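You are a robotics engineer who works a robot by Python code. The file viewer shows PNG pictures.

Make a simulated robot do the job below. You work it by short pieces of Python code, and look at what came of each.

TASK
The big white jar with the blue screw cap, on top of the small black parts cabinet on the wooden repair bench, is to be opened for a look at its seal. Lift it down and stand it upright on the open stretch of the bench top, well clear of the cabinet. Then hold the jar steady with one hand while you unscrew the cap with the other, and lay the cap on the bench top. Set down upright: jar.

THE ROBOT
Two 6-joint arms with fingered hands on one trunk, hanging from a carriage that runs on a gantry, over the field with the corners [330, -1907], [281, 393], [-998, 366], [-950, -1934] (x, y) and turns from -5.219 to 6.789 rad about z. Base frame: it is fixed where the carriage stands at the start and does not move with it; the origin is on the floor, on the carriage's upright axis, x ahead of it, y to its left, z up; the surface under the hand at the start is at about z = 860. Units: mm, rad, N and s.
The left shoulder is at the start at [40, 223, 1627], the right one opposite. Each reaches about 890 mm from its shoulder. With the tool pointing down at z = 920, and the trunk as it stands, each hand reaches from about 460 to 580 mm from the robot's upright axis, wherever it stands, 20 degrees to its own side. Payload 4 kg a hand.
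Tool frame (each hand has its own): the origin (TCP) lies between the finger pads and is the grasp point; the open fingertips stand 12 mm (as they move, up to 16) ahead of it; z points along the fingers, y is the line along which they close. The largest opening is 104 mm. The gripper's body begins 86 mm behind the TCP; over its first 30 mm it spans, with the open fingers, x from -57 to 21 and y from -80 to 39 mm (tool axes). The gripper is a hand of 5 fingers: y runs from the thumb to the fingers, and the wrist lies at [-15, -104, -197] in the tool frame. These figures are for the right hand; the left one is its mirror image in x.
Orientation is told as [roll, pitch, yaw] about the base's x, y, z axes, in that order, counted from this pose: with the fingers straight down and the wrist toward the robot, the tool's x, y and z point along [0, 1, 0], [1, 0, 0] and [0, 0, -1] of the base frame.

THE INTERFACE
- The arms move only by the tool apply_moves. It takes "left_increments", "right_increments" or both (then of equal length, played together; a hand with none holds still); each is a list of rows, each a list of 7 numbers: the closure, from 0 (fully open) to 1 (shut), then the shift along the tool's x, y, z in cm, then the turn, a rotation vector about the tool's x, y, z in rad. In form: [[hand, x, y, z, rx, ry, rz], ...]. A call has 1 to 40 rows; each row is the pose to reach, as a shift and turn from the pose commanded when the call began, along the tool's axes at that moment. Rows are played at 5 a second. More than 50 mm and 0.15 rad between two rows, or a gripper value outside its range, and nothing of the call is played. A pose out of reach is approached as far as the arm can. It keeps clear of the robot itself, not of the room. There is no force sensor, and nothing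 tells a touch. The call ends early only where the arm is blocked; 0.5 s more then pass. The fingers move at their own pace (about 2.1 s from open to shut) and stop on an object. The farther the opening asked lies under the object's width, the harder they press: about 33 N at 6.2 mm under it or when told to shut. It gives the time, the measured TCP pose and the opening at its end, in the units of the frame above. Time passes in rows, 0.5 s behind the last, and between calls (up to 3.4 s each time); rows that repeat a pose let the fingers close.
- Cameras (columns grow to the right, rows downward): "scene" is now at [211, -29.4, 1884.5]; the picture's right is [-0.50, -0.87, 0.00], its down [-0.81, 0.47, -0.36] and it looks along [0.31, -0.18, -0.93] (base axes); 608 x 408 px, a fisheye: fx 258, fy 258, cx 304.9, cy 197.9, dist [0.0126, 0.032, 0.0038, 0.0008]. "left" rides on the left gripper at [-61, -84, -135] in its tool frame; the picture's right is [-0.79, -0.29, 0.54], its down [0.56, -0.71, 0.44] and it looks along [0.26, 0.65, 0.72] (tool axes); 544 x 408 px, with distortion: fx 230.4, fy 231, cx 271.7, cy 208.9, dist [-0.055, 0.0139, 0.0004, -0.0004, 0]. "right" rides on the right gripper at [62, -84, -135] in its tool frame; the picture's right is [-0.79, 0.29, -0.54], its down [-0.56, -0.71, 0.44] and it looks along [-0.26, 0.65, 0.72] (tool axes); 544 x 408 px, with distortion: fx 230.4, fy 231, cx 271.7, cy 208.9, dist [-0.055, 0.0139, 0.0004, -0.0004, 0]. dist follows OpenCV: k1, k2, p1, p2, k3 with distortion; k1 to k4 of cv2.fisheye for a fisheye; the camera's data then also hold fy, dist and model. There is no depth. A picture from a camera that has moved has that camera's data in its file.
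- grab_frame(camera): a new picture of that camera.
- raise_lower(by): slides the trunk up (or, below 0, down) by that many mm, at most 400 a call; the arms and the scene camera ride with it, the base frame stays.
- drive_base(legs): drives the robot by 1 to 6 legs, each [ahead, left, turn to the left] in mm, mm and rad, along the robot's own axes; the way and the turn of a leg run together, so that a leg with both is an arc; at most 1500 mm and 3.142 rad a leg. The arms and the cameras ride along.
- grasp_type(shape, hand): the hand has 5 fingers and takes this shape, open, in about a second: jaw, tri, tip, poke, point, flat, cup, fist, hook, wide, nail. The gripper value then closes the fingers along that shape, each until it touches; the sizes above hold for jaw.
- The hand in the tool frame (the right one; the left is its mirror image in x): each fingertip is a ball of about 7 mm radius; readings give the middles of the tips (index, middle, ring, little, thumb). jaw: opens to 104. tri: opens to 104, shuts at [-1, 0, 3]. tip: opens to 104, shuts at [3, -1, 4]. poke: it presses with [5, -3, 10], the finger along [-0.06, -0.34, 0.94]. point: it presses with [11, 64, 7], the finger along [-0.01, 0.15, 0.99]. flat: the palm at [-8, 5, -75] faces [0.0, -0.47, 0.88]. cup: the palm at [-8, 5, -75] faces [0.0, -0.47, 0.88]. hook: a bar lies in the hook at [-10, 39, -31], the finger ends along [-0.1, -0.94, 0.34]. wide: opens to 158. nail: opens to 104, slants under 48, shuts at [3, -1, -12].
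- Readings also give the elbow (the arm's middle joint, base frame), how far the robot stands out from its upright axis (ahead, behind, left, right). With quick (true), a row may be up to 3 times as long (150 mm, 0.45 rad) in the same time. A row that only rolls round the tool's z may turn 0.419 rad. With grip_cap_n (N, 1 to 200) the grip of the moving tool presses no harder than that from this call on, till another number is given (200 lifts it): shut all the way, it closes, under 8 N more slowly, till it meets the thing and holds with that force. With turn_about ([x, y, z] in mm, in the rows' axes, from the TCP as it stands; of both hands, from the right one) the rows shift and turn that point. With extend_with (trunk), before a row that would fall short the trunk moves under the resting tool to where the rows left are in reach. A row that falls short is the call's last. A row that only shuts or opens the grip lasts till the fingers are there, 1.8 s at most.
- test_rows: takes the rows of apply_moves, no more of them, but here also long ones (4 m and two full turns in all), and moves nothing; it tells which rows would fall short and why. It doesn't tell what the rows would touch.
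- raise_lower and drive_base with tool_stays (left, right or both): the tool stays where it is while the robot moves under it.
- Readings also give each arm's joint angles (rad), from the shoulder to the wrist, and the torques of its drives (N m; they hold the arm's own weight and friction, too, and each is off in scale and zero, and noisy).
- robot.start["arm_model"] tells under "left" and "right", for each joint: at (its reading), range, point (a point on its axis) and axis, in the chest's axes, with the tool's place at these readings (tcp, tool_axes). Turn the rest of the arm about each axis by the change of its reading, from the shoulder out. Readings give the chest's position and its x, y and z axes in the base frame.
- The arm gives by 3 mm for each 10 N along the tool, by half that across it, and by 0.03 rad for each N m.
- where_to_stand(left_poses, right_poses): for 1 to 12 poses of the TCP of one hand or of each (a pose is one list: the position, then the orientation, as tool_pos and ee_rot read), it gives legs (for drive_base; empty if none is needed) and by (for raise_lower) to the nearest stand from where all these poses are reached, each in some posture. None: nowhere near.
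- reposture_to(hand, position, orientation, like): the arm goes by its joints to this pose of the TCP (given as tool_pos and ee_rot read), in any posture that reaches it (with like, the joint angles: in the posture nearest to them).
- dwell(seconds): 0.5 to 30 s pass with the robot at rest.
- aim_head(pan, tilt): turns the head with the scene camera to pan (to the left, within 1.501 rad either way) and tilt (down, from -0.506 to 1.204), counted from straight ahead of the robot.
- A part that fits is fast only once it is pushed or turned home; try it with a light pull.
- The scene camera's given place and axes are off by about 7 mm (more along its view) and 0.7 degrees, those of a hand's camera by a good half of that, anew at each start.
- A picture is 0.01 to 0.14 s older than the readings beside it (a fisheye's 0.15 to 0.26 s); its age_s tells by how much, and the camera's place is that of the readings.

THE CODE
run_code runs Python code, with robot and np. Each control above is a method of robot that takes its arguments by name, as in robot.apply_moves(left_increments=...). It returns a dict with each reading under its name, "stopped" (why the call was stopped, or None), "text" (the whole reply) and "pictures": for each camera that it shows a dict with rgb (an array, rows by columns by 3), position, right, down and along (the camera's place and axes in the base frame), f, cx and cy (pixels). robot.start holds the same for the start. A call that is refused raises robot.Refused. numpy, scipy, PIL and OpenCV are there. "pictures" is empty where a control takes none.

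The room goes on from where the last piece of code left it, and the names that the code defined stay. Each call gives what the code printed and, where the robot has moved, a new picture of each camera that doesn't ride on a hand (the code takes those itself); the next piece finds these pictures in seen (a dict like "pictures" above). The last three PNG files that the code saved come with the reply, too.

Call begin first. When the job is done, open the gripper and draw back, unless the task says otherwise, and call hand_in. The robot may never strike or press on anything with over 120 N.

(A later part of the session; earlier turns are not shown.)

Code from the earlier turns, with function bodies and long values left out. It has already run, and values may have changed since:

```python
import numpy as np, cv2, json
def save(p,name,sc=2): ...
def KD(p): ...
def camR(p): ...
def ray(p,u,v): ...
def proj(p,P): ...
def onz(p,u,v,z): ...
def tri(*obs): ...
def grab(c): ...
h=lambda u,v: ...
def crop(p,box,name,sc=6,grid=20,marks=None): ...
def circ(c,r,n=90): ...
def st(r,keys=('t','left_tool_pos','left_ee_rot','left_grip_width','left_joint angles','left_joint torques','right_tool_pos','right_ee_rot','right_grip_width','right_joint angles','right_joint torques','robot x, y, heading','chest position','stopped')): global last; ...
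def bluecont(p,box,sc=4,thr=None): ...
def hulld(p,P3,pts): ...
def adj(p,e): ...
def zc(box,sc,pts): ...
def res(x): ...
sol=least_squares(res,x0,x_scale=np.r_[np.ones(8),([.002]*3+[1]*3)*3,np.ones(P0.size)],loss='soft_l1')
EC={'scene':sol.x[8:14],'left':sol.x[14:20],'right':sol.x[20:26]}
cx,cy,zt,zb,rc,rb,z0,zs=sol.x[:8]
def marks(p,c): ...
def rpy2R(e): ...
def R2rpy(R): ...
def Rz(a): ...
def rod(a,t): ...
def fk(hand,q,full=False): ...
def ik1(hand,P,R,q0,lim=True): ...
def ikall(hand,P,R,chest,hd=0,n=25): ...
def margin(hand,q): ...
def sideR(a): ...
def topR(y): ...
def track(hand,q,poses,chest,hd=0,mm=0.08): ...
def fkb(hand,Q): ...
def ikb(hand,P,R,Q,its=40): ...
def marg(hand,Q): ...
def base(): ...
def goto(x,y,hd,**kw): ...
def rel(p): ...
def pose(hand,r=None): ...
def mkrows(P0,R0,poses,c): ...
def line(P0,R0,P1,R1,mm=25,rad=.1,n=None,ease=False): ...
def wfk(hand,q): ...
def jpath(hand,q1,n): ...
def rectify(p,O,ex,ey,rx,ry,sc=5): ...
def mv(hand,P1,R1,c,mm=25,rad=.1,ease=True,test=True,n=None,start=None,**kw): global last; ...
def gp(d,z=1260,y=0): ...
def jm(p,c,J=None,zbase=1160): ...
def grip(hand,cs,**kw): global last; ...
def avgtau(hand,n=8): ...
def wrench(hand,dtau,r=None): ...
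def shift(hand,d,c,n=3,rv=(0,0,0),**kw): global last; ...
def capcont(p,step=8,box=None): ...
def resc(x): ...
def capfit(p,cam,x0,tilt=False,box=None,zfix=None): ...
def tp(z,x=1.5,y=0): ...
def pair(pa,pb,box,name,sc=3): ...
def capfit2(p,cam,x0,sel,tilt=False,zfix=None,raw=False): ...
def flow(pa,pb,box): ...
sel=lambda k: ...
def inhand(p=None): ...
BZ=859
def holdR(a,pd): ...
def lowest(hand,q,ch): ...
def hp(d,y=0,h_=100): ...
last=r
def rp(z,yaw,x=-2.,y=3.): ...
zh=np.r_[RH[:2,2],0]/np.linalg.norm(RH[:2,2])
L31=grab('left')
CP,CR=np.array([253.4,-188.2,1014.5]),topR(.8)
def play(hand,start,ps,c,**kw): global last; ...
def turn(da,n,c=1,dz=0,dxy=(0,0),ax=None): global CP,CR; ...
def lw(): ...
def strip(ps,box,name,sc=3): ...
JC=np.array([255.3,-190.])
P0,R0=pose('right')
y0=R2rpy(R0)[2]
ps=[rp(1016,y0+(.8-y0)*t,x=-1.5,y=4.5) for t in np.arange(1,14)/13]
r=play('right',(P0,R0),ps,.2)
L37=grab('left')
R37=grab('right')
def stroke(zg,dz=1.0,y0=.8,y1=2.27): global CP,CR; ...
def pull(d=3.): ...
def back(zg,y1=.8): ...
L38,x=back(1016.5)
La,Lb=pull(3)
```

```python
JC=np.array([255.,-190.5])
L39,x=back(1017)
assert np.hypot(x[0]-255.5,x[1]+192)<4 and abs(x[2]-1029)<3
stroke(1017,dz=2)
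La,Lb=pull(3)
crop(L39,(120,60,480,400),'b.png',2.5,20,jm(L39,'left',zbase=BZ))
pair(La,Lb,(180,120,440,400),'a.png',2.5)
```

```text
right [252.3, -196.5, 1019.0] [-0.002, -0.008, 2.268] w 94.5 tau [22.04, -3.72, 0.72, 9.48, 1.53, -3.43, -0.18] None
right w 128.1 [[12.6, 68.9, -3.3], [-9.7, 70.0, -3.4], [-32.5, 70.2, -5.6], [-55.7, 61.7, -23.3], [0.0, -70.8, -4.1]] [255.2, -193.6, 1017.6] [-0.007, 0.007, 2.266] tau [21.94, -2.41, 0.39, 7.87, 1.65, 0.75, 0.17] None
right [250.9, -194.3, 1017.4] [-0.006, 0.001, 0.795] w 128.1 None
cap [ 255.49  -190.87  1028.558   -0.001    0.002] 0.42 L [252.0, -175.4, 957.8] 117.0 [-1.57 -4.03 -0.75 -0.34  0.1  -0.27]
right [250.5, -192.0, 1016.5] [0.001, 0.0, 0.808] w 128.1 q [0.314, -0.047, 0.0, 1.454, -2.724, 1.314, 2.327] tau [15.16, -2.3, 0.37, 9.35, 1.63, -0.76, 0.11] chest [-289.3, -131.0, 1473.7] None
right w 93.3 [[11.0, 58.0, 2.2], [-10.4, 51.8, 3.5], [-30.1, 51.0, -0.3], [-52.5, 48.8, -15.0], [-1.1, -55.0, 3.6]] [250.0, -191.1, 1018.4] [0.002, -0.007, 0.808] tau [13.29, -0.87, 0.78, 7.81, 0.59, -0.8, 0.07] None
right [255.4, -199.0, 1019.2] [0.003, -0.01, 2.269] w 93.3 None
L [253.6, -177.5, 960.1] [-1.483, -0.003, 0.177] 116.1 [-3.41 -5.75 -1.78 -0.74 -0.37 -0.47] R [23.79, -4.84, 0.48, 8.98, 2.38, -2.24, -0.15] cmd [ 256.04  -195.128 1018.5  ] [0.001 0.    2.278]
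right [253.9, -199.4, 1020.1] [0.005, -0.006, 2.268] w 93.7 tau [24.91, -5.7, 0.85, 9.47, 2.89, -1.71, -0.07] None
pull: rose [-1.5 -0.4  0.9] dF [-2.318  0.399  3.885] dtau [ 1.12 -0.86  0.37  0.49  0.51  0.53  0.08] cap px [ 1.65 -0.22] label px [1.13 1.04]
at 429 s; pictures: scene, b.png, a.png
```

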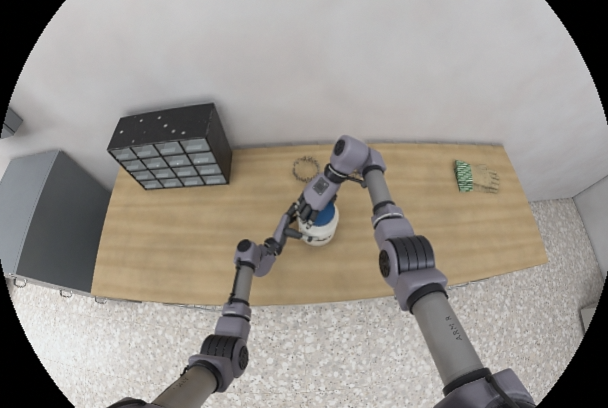

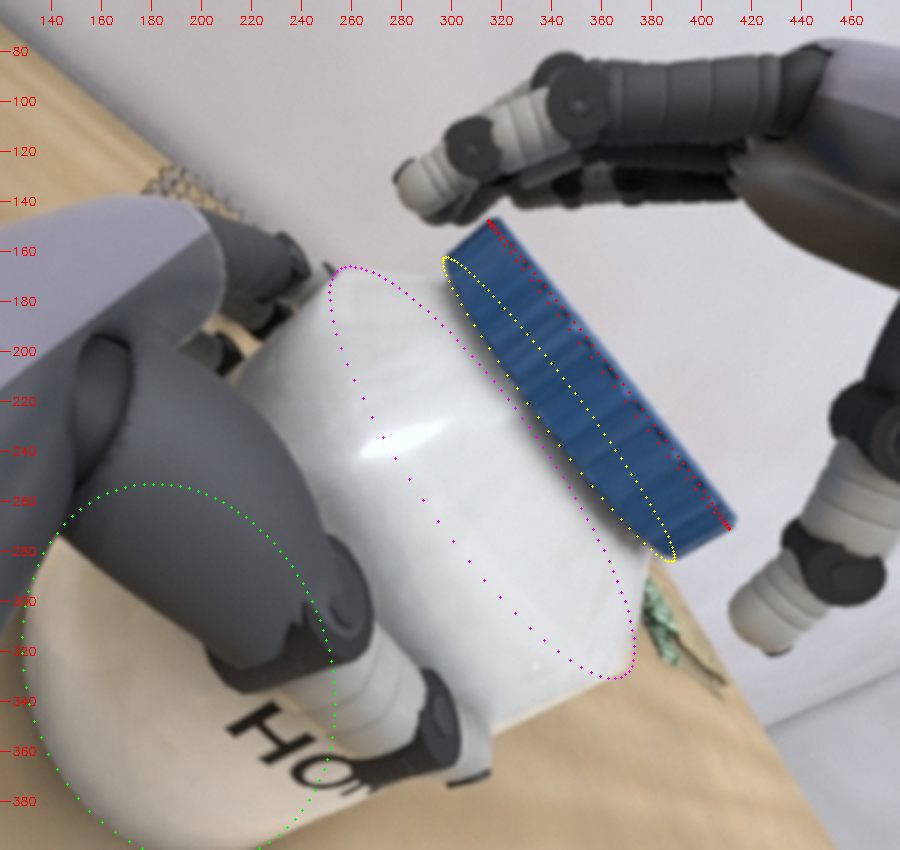

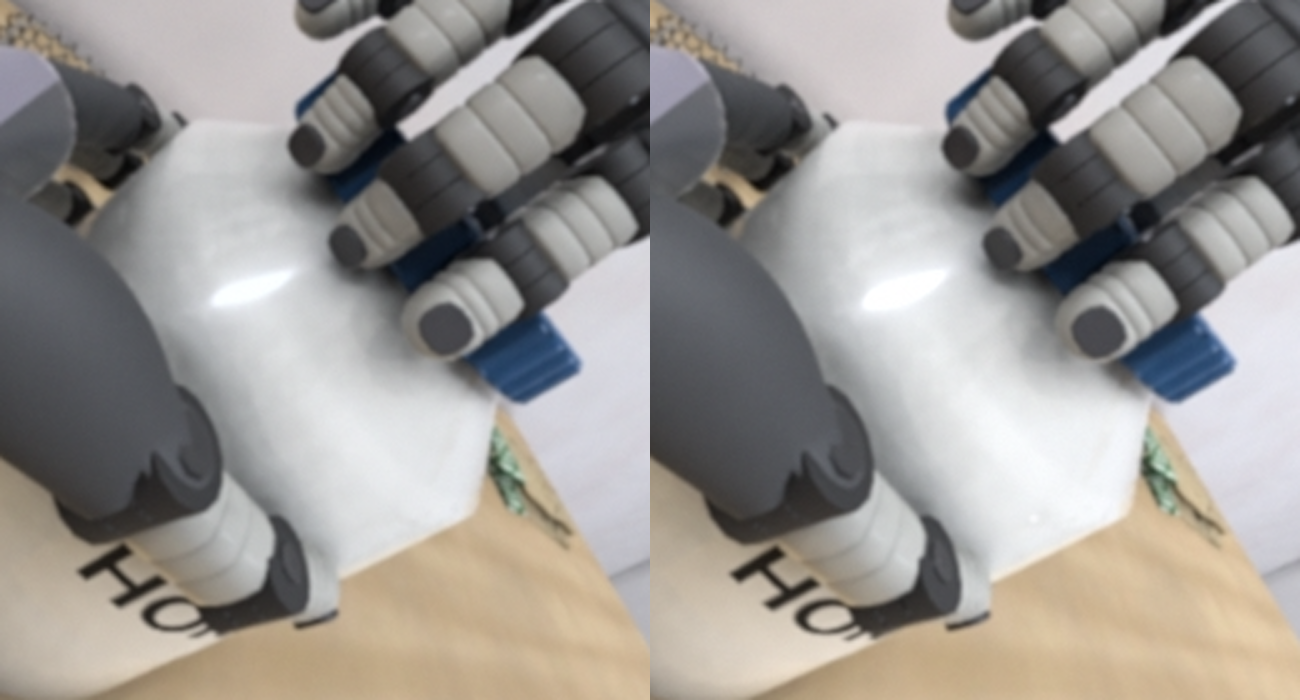

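```python
r=shift('right',[-3,-4.5,0],1,n=3);print(r['right_fingertips'],'L',r['left_tool_pos'],lw())
La,Lb=pull(3)
print('L',last['left_tool_pos'],lw())
R40=grab('right');save(R40,'b.png')
pair(La,Lb,(180,120,440,400),'a.png',2.5)
```

```text
right [253.9, -201.5, 1020.9] [0.006, -0.003, 2.278] w 93.6 tau [22.99, -3.44, 0.87, 7.85, 2.15, 0.64, 0.11] None
[[10.3, 56.6, 3.5], [-10.1, 54.3, 4.6], [-30.1, 51.0, -0.3], [-53.1, 47.7, -14.6], [-2.6, -50.9, 3.5]] L [252.7, -176.8, 958.9] [-4.82 -5.27  2.06 -0.12  0.36  0.02]
right [253.4, -201.5, 1022.0] [0.004, -0.003, 2.28] w 93.7 tau [23.33, -4.18, 0.74, 8.72, 2.45, 0.79, 0.26] None
pull: rose [-0.5  0.   1.1] dF [-10.155  -0.254   5.371] dtau [ 0.34 -0.74 -0.13  0.87  0.3   0.15  0.15] cap px [ 3.17 -2.5 ] label px [-0.05  0.03]
L [252.7, -176.4, 959.5] [-1.08 -5.15 -1.99 -0.87 -0.27 -0.5 ]
at 431 s; pictures: scene, b.png, a.png
```

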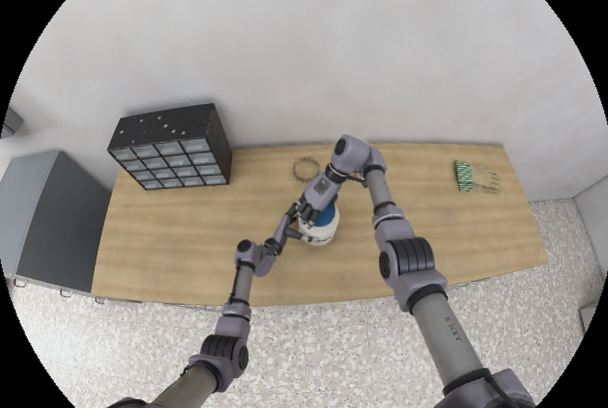

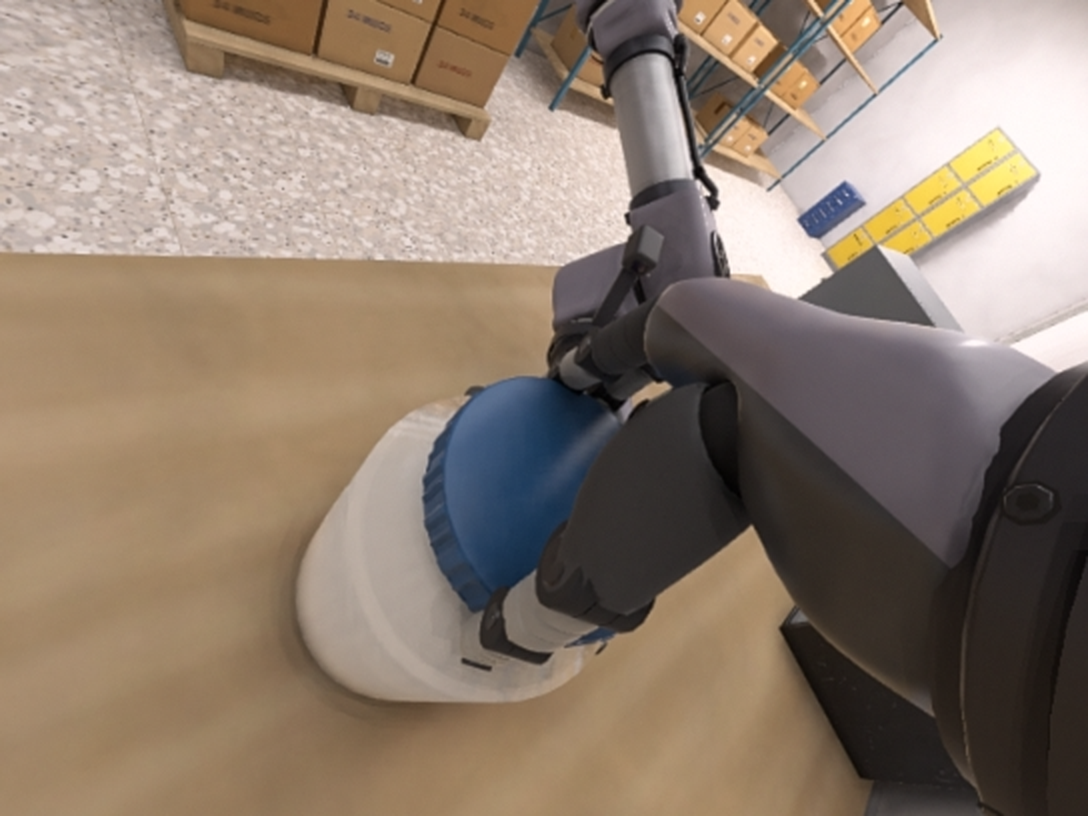

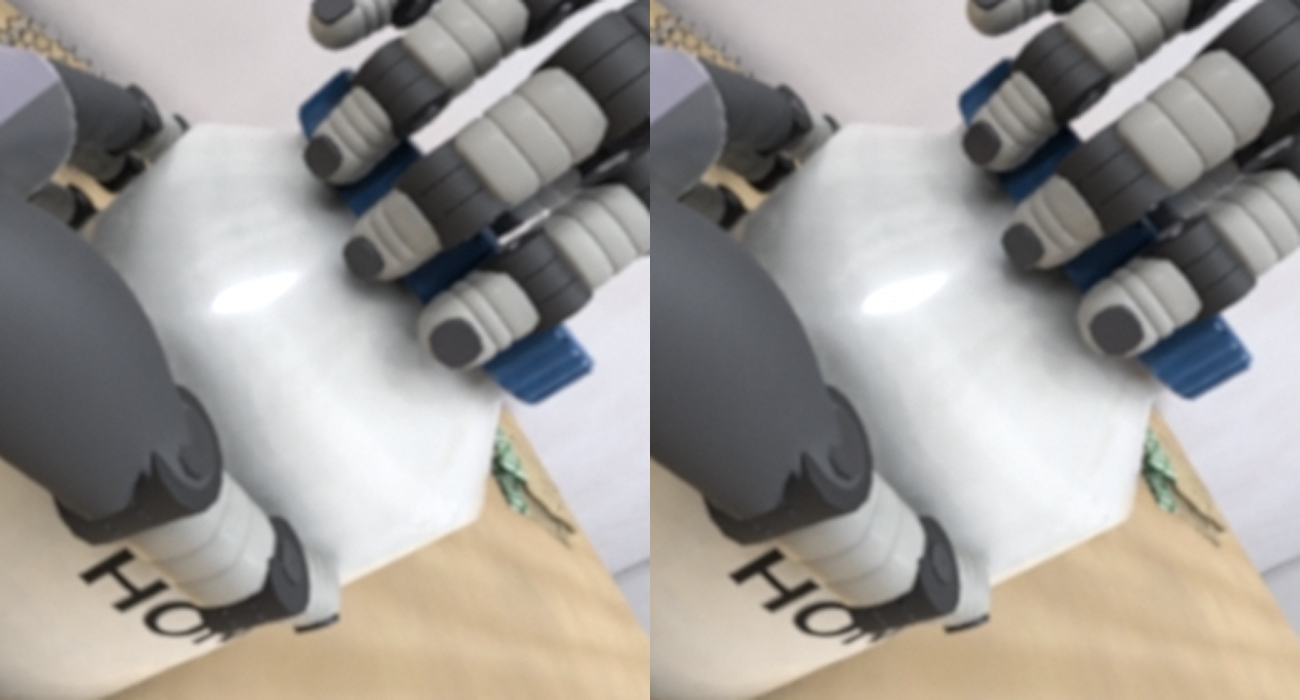

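```python
Lref=Lb
for d in (4,5,7,10,20):
    r=shift('right',[0,0,d],1,n=3);L=grab('left');f=flow(Lref,L,(200,340,250,385));print('label',f,r['right_fingertips'])
    if np.hypot(*f)>3: break
L41=L;R41=grab('right');save(L41,'a.png');save(R41,'b.png')
```

```text
right [253.3, -199.9, 1028.4] [0.002, -0.008, 2.28] w 93.7 tau [22.78, -4.12, 0.96, 8.1, 2.17, 0.88, 0.24] None
label [ 0.38 -0.42] [[10.3, 56.6, 3.5], [-10.1, 54.3, 4.6], [-30.1, 51.0, -0.3], [-53.1, 47.7, -14.6], [0.3, -50.8, 3.2]]
right [253.8, -198.6, 1031.9] [0.002, -0.008, 2.28] w 93.7 tau [22.58, -1.52, 0.78, 7.71, 1.63, 0.73, 0.15] None
label [ 0.39 -0.34] [[10.3, 56.6, 3.5], [-10.1, 55.3, 4.7], [-30.1, 51.0, -0.3], [-53.1, 47.7, -14.6], [0.2, -50.8, 3.8]]
right [253.6, -200.0, 1040.4] [0.002, -0.008, 2.28] w 93.6 tau [22.5, -1.86, 0.58, 7.9, 1.61, 0.68, 0.13] None
label [ 0.54 -0.27] [[10.3, 56.6, 3.5], [-10.1, 55.3, 4.7], [-30.1, 51.0, -0.3], [-53.1, 47.7, -14.6], [0.2, -50.8, 3.8]]
right [253.6, -199.6, 1051.2] [0.004, -0.005, 2.277] w 93.6 tau [22.37, -2.1, 0.59, 7.93, 1.67, 0.72, 0.2] None
label [ 0.51 -0.26] [[10.3, 56.6, 3.5], [-10.1, 55.3, 4.7], [-30.1, 51.0, -0.3], [-53.1, 47.7, -14.6], [0.2, -50.8, 3.8]]
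right [252.9, -199.9, 1070.8] [0.001, -0.009, 2.281] w 93.7 tau [22.28, -1.93, 0.13, 7.79, 1.7, 0.61, 0.22] None
label [ 0.55 -0.44] [[10.3, 56.6, 3.5], [-10.1, 55.3, 4.7], [-30.1, 51.0, -0.3], [-53.1, 47.7, -14.6], [0.2, -50.8, 3.8]]
at 437 s; pictures: scene, a.png, b.png
```

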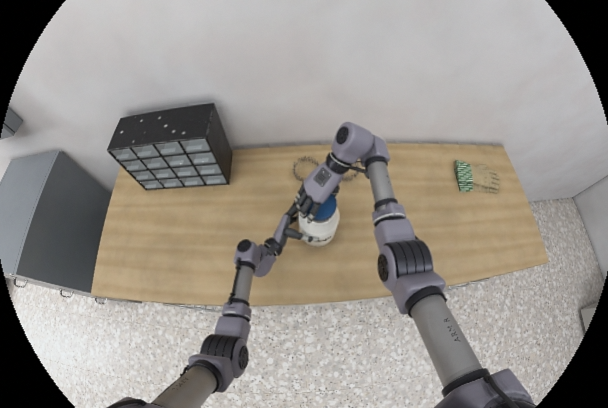

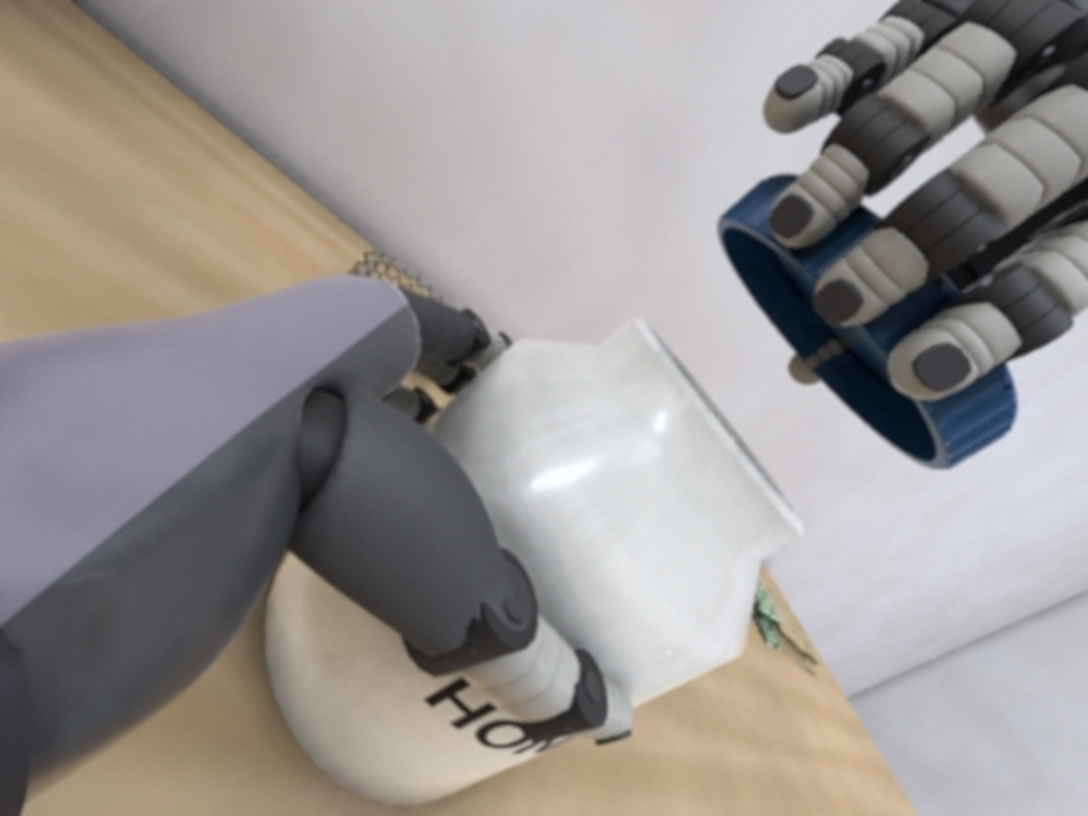

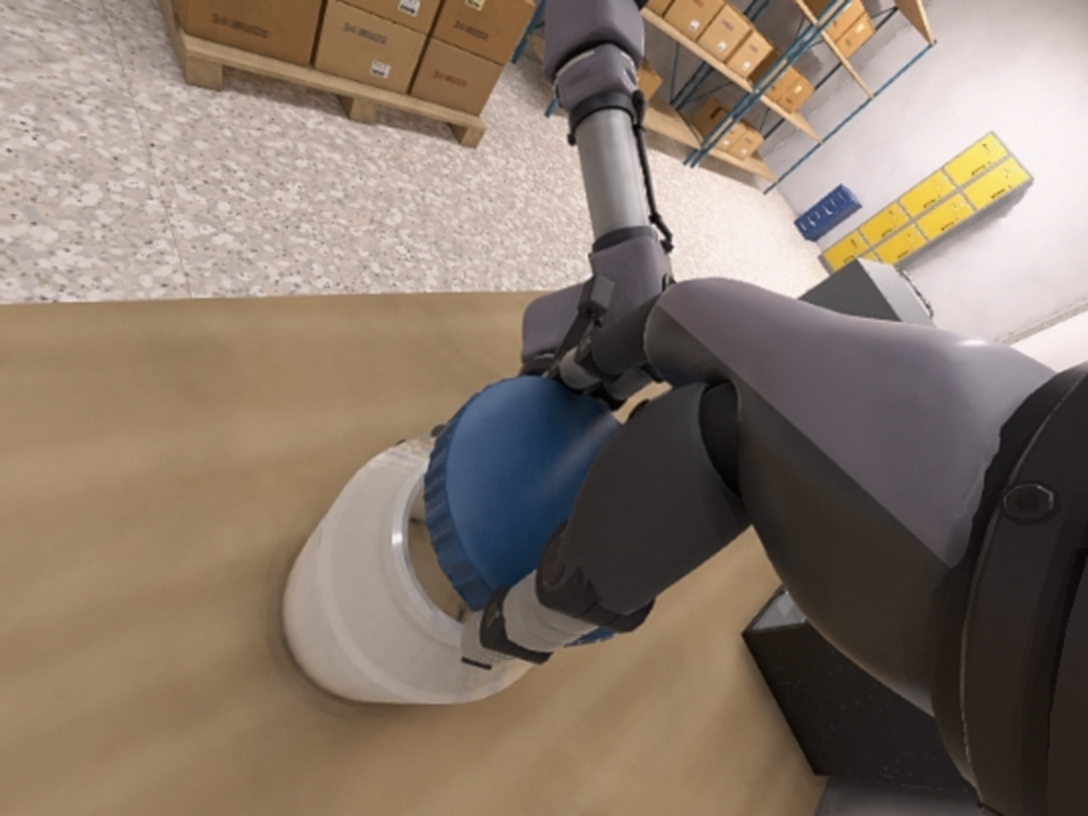

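```python
Rp=topR(1.1)
mv('right',[225,-420,1075],Rp,1,mm=25,rad=.1)
mv('right',[225,-420,BZ+30],Rp,1,mm=25)
R42=grab('right');save(R42,'b.png');S42=grab('scene')
P,R=pose('right');x,e=capfit2(R42,'right',P+[0,5,10],lambda k:(k[:,0]<268)&((k[:,1]<290)|(k[:,0]<235)),True);print(x,e,R.T@(x[:3]-P))
```

```text
right [223.7, -419.1, 1075.0] [-0.006, -0.001, 1.094] w 93.5 q [0.361, 0.525, 0.0, 1.379, -2.051, 1.499, 1.99] tau [15.56, 5.34, 0.6, 7.72, 1.73, -0.31, 0.21] chest [-289.0, -130.6, 1473.5] None
right [226.4, -420.1, 888.8] [-0.001, 0.003, 1.097] w 93.5 q [0.384, 0.363, 0.0, 0.77, -2.084, 1.161, 1.494] tau [15.03, 4.3, 0.92, 8.69, 1.59, 0.27, 0.22] chest [-289.0, -130.6, 1473.5] None
[ 230.783 -418.505  904.21    -0.112   -0.023] 0.37 [ -3.188   3.373 -15.417]
at 444 s; pictures: scene, b.png
```

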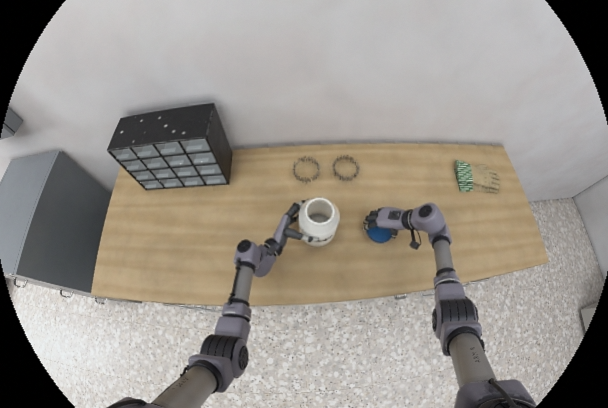

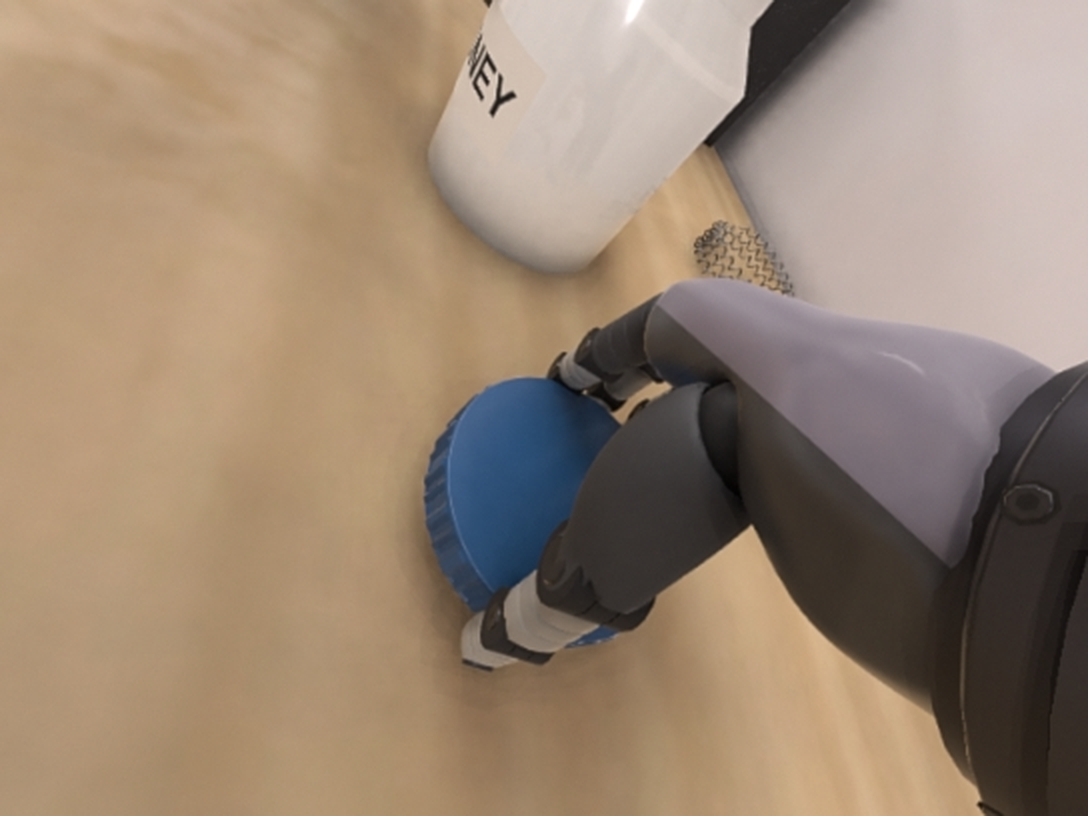

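```python
r=shift('right',[0,0,-11],1,n=4)
t0=np.array(r['right_joint torques'])
for i in range(7):
    r=shift('right',[0,0,-2],1,n=1);d=np.array(r['right_joint torques'])-t0;print(d.round(2))
    if d[0]<-1.8: break
R43=grab('right')
grip('right',[.44,.42,.40,.38,.36,.34,.32,.28,.22,.2])
R44=grab('right');pair(R43,R44,(170,140,370,370),'a.png',3)
```

```text
right [225.4, -420.8, 878.3] [-0.001, 0.003, 1.097] w 93.5 tau [16.03, 3.56, 0.45, 7.88, 1.66, 0.14, 0.2] None
right [225.2, -421.4, 876.8] [-0.001, 0.003, 1.097] w 93.5 tau [16.0, 4.09, 0.63, 8.33, 1.58, 0.22, 0.23] None
[-0.03  0.53  0.18  0.45 -0.08  0.08  0.03]
right [225.2, -420.5, 873.8] [-0.001, 0.003, 1.097] w 93.5 tau [15.72, 4.11, 0.49, 8.17, 1.63, 0.22, 0.21] None
[-0.31  0.55  0.04  0.29 -0.03  0.08  0.01]
right [224.6, -420.7, 872.0] [-0.001, 0.003, 1.097] w 93.5 tau [16.19, 4.14, 0.47, 7.6, 1.61, 0.08, 0.14] None
[ 0.16  0.58  0.02 -0.28 -0.05 -0.06 -0.06]
right [225.2, -420.8, 871.6] [-0.002, -0.006, 1.099] w 93.5 tau [14.06, 3.77, 0.43, 7.07, 1.07, -0.14, 0.17] None
[-1.97  0.21 -0.02 -0.81 -0.59 -0.28 -0.03]
right w 125.2 [[11.1, 58.8, 2.6], [-10.0, 66.3, -0.4], [-31.8, 62.6, -1.9], [-54.2, 53.0, -17.5], [0.4, -70.0, -5.1]] [225.3, -421.0, 870.2] [0.0, 0.002, 1.099] tau [15.69, 4.0, 0.58, 7.76, 1.56, 0.26, 0.19] None
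at 451 s; pictures: scene, a.png
```

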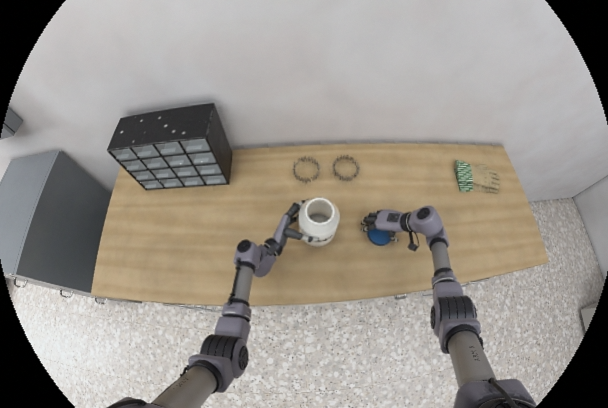

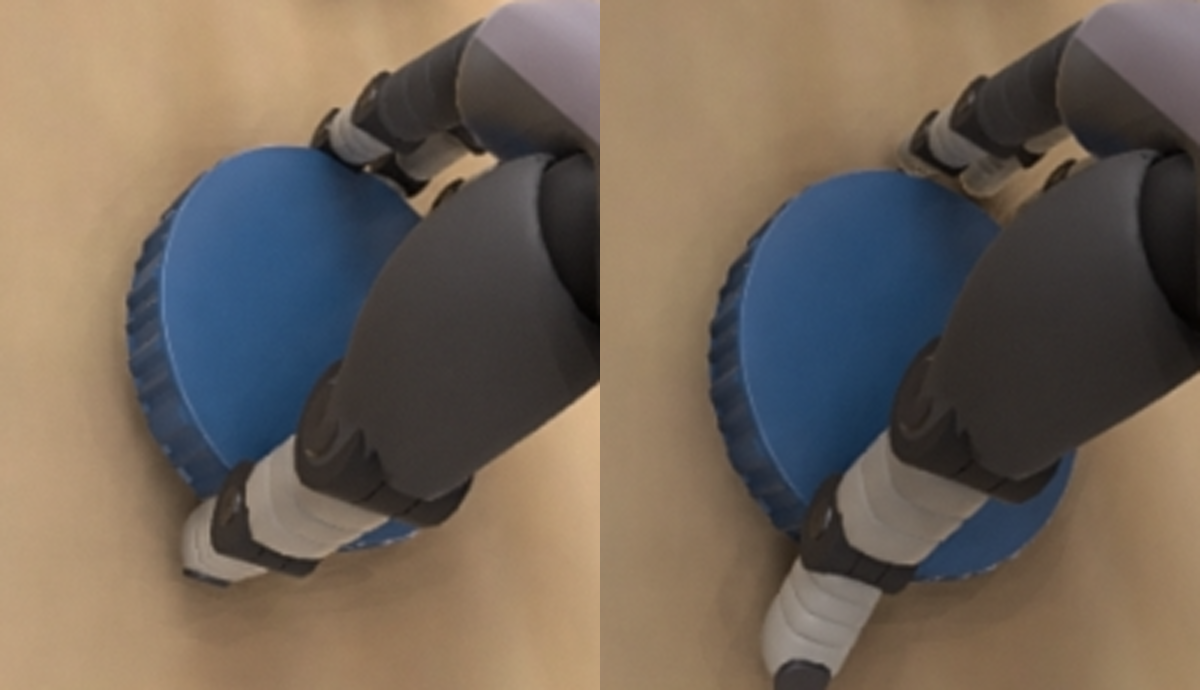

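```python
grip('right',[.1,0,0])
P,R=pose('right')
mv('right',P+[0,0,50],R,0,mm=12)
mv('right',P+[-20,-30,220],R,0,mm=30)
grip('left',[.2,.15,.1,.05,0,0],grip_cap_n=200)
P,R=pose('left')
mv('left',P-zh*60,R,0,mm=10)
P,R=pose('left')
mv('left',P-zh*110+[0,0,60],R,0,mm=25)
L45=grab('left');R45=grab('right');S45=grab('scene')
crop(S45,(230,130,450,290),'a.png',5,20);save(L45,'b.png');save(R45,'c.png')
```

```text
right w 157.4 [[13.8, 85.4, -16.9], [-9.6, 85.7, -16.5], [-32.9, 86.3, -19.8], [-60.0, 77.6, -39.4], [1.8, -84.5, -13.3]] [225.4, -421.0, 870.3] [0.0, 0.002, 1.099] tau [15.82, 4.19, 0.4, 7.89, 1.54, 0.24, 0.18] None
right [224.8, -420.5, 921.0] [0.0, 0.002, 1.099] w 157.4 q [0.347, 0.394, 0.0, 0.929, -2.093, 1.232, 1.604] tau [15.23, 4.43, 0.72, 8.01, 1.74, 0.16, 0.16] chest [-289.0, -130.6, 1473.5] None
right [204.7, -452.6, 1092.1] [0.0, 0.002, 1.099] w 157.4 q [0.321, 0.634, 0.0, 1.412, -1.939, 1.506, 1.99] tau [15.19, 6.68, 0.6, 6.91, 1.66, -0.24, 0.13] chest [-289.0, -130.6, 1473.5] None
left w 158.1 [[-13.7, 84.7, -16.8], [10.2, 85.5, -16.2], [34.1, 85.7, -20.7], [60.3, 77.3, -39.2], [-1.0, -85.0, -15.3]] [251.4, -179.7, 957.8] [-1.488, 0.005, 0.171] tau [12.24, -4.03, -0.47, 6.61, 0.85, -0.48, -0.12] None
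left [240.3, -118.3, 958.2] [-1.487, 0.001, 0.168] w 158.1 q [0.161, -0.042, 0.0, 1.114, 1.749, -0.756, -0.41] tau [11.12, -1.52, -0.46, 7.06, 0.88, -0.49, -0.1] chest [-287.7, -132.5, 1472.6] None
left [222.2, -10.7, 1018.8] [-1.485, 0.001, 0.172] w 158.1 q [0.009, 0.185, 0.0, 1.492, 1.728, -0.768, -0.079] tau [9.94, 2.43, -0.3, 7.05, 0.75, -0.08, -0.17] chest [-287.7, -132.4, 1472.6] None
at 465 s; pictures: scene, a.png, b.png, c.png
```

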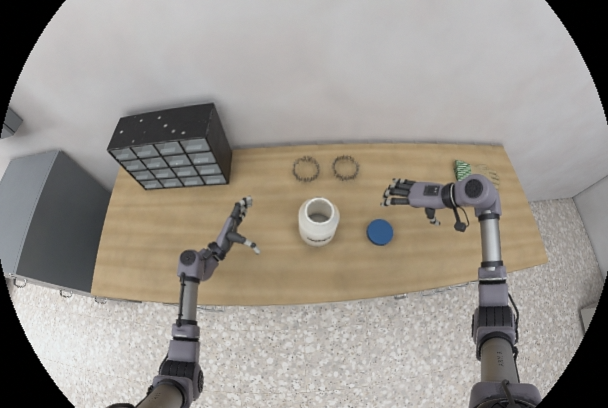

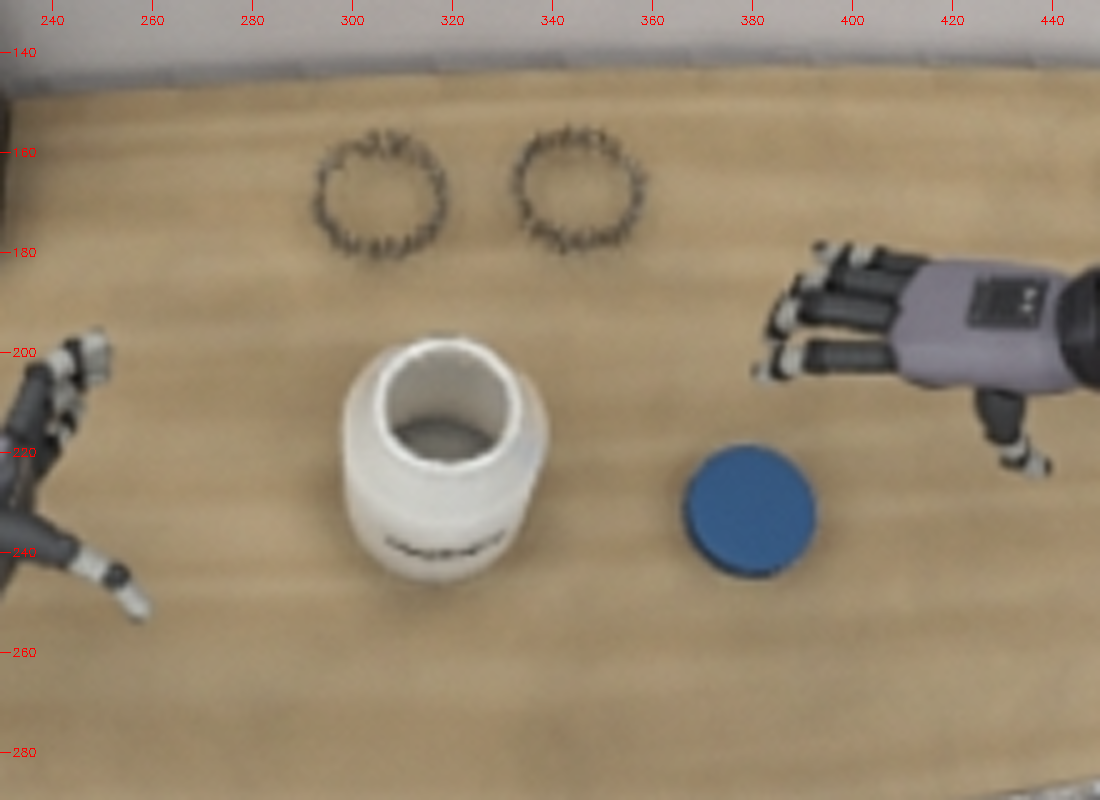

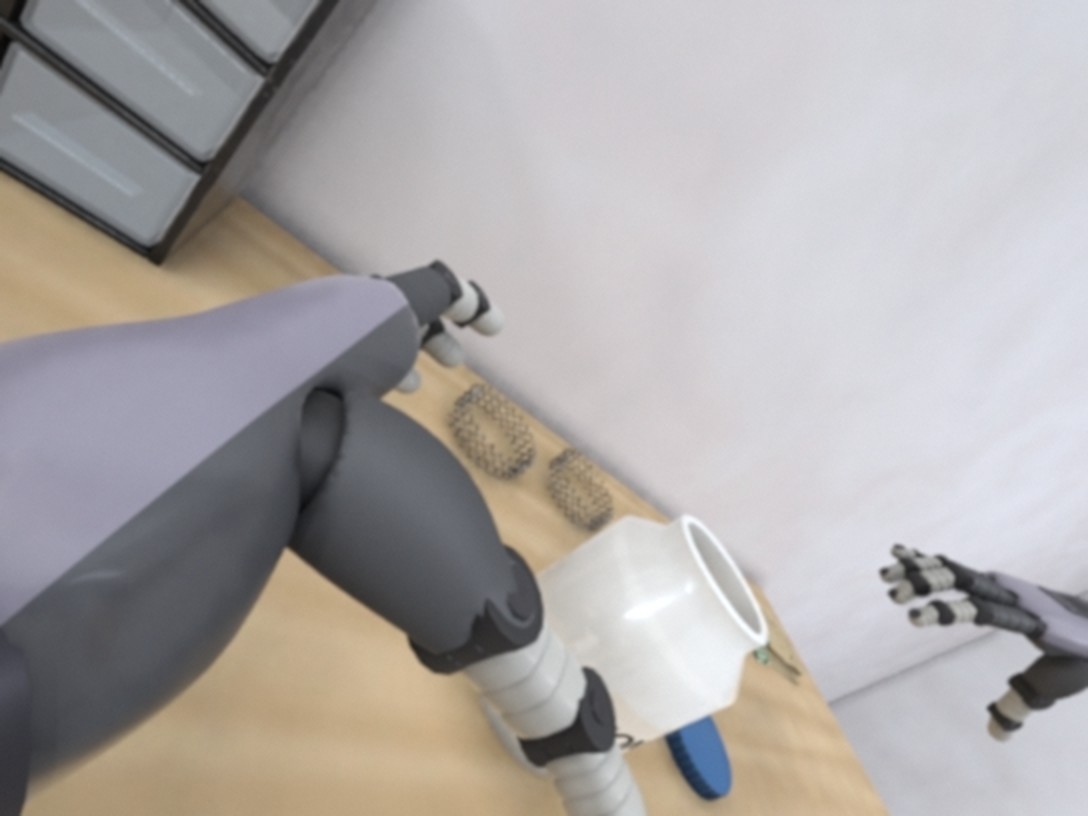

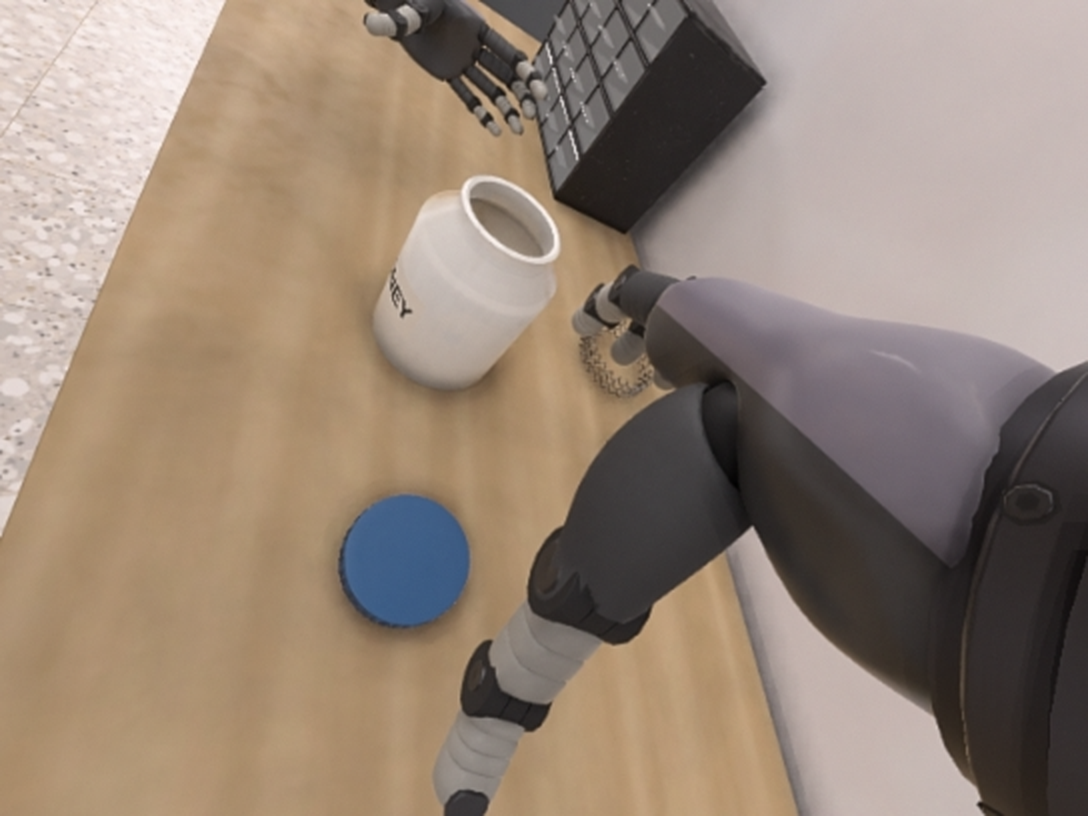

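```python
r=robot.raise_lower(by=130);last=r
r=robot.dwell(seconds=2);last=r
S=grab('scene');q=adj(S,EC['scene'])
pts=np.vstack([sol.x[26:].reshape(-1,3)[[0,1,2,3,5,6]],[463,-983,860]])
JC=np.array([254.,-194.])
crop(S,(100,100,520,320),'a.png',3,0,[(proj(q,pts),(255,0,0)),(proj(q,circ((*JC,BZ),rb)),(0,255,0)),(proj(q,circ((*JC,BZ+164),45)),(255,0,255))])
print('gap to cabinet',np.hypot(455-254,147+194)-rb)
```

```text
gap to cabinet 330.06249679206144
at 469 s; pictures: scene, a.png
```

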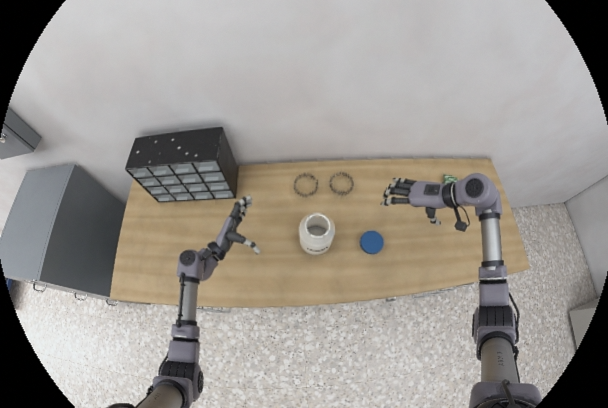

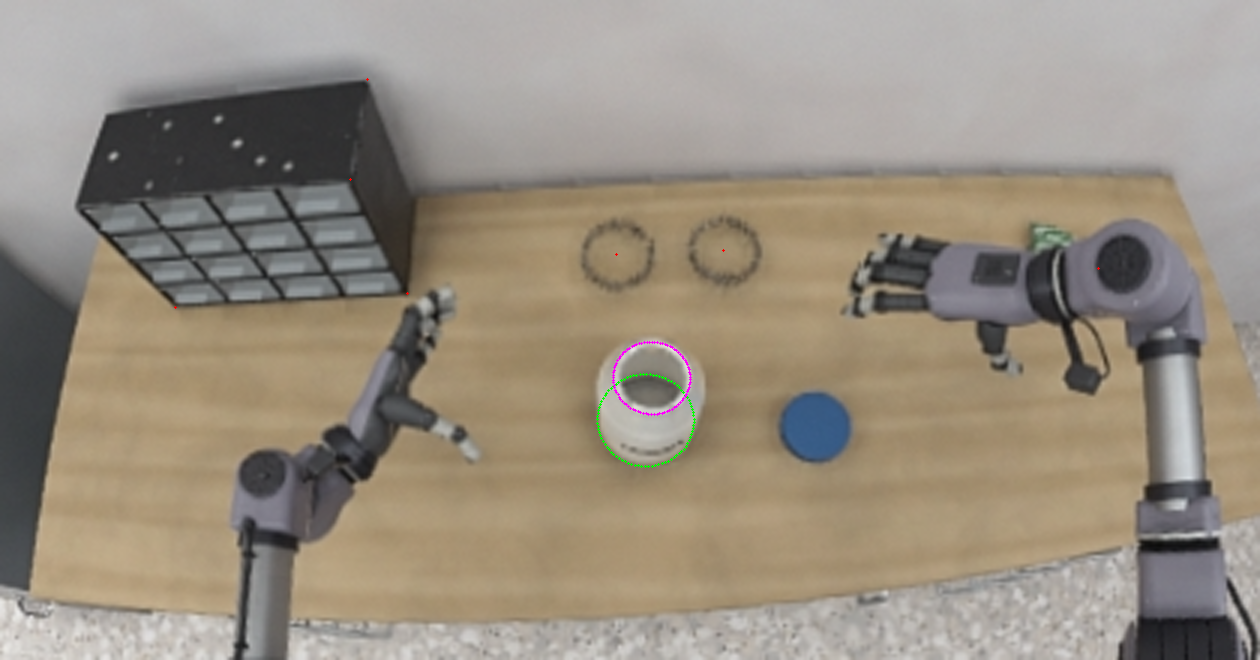

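Request:
hand_in()

```text
Handed in.
```

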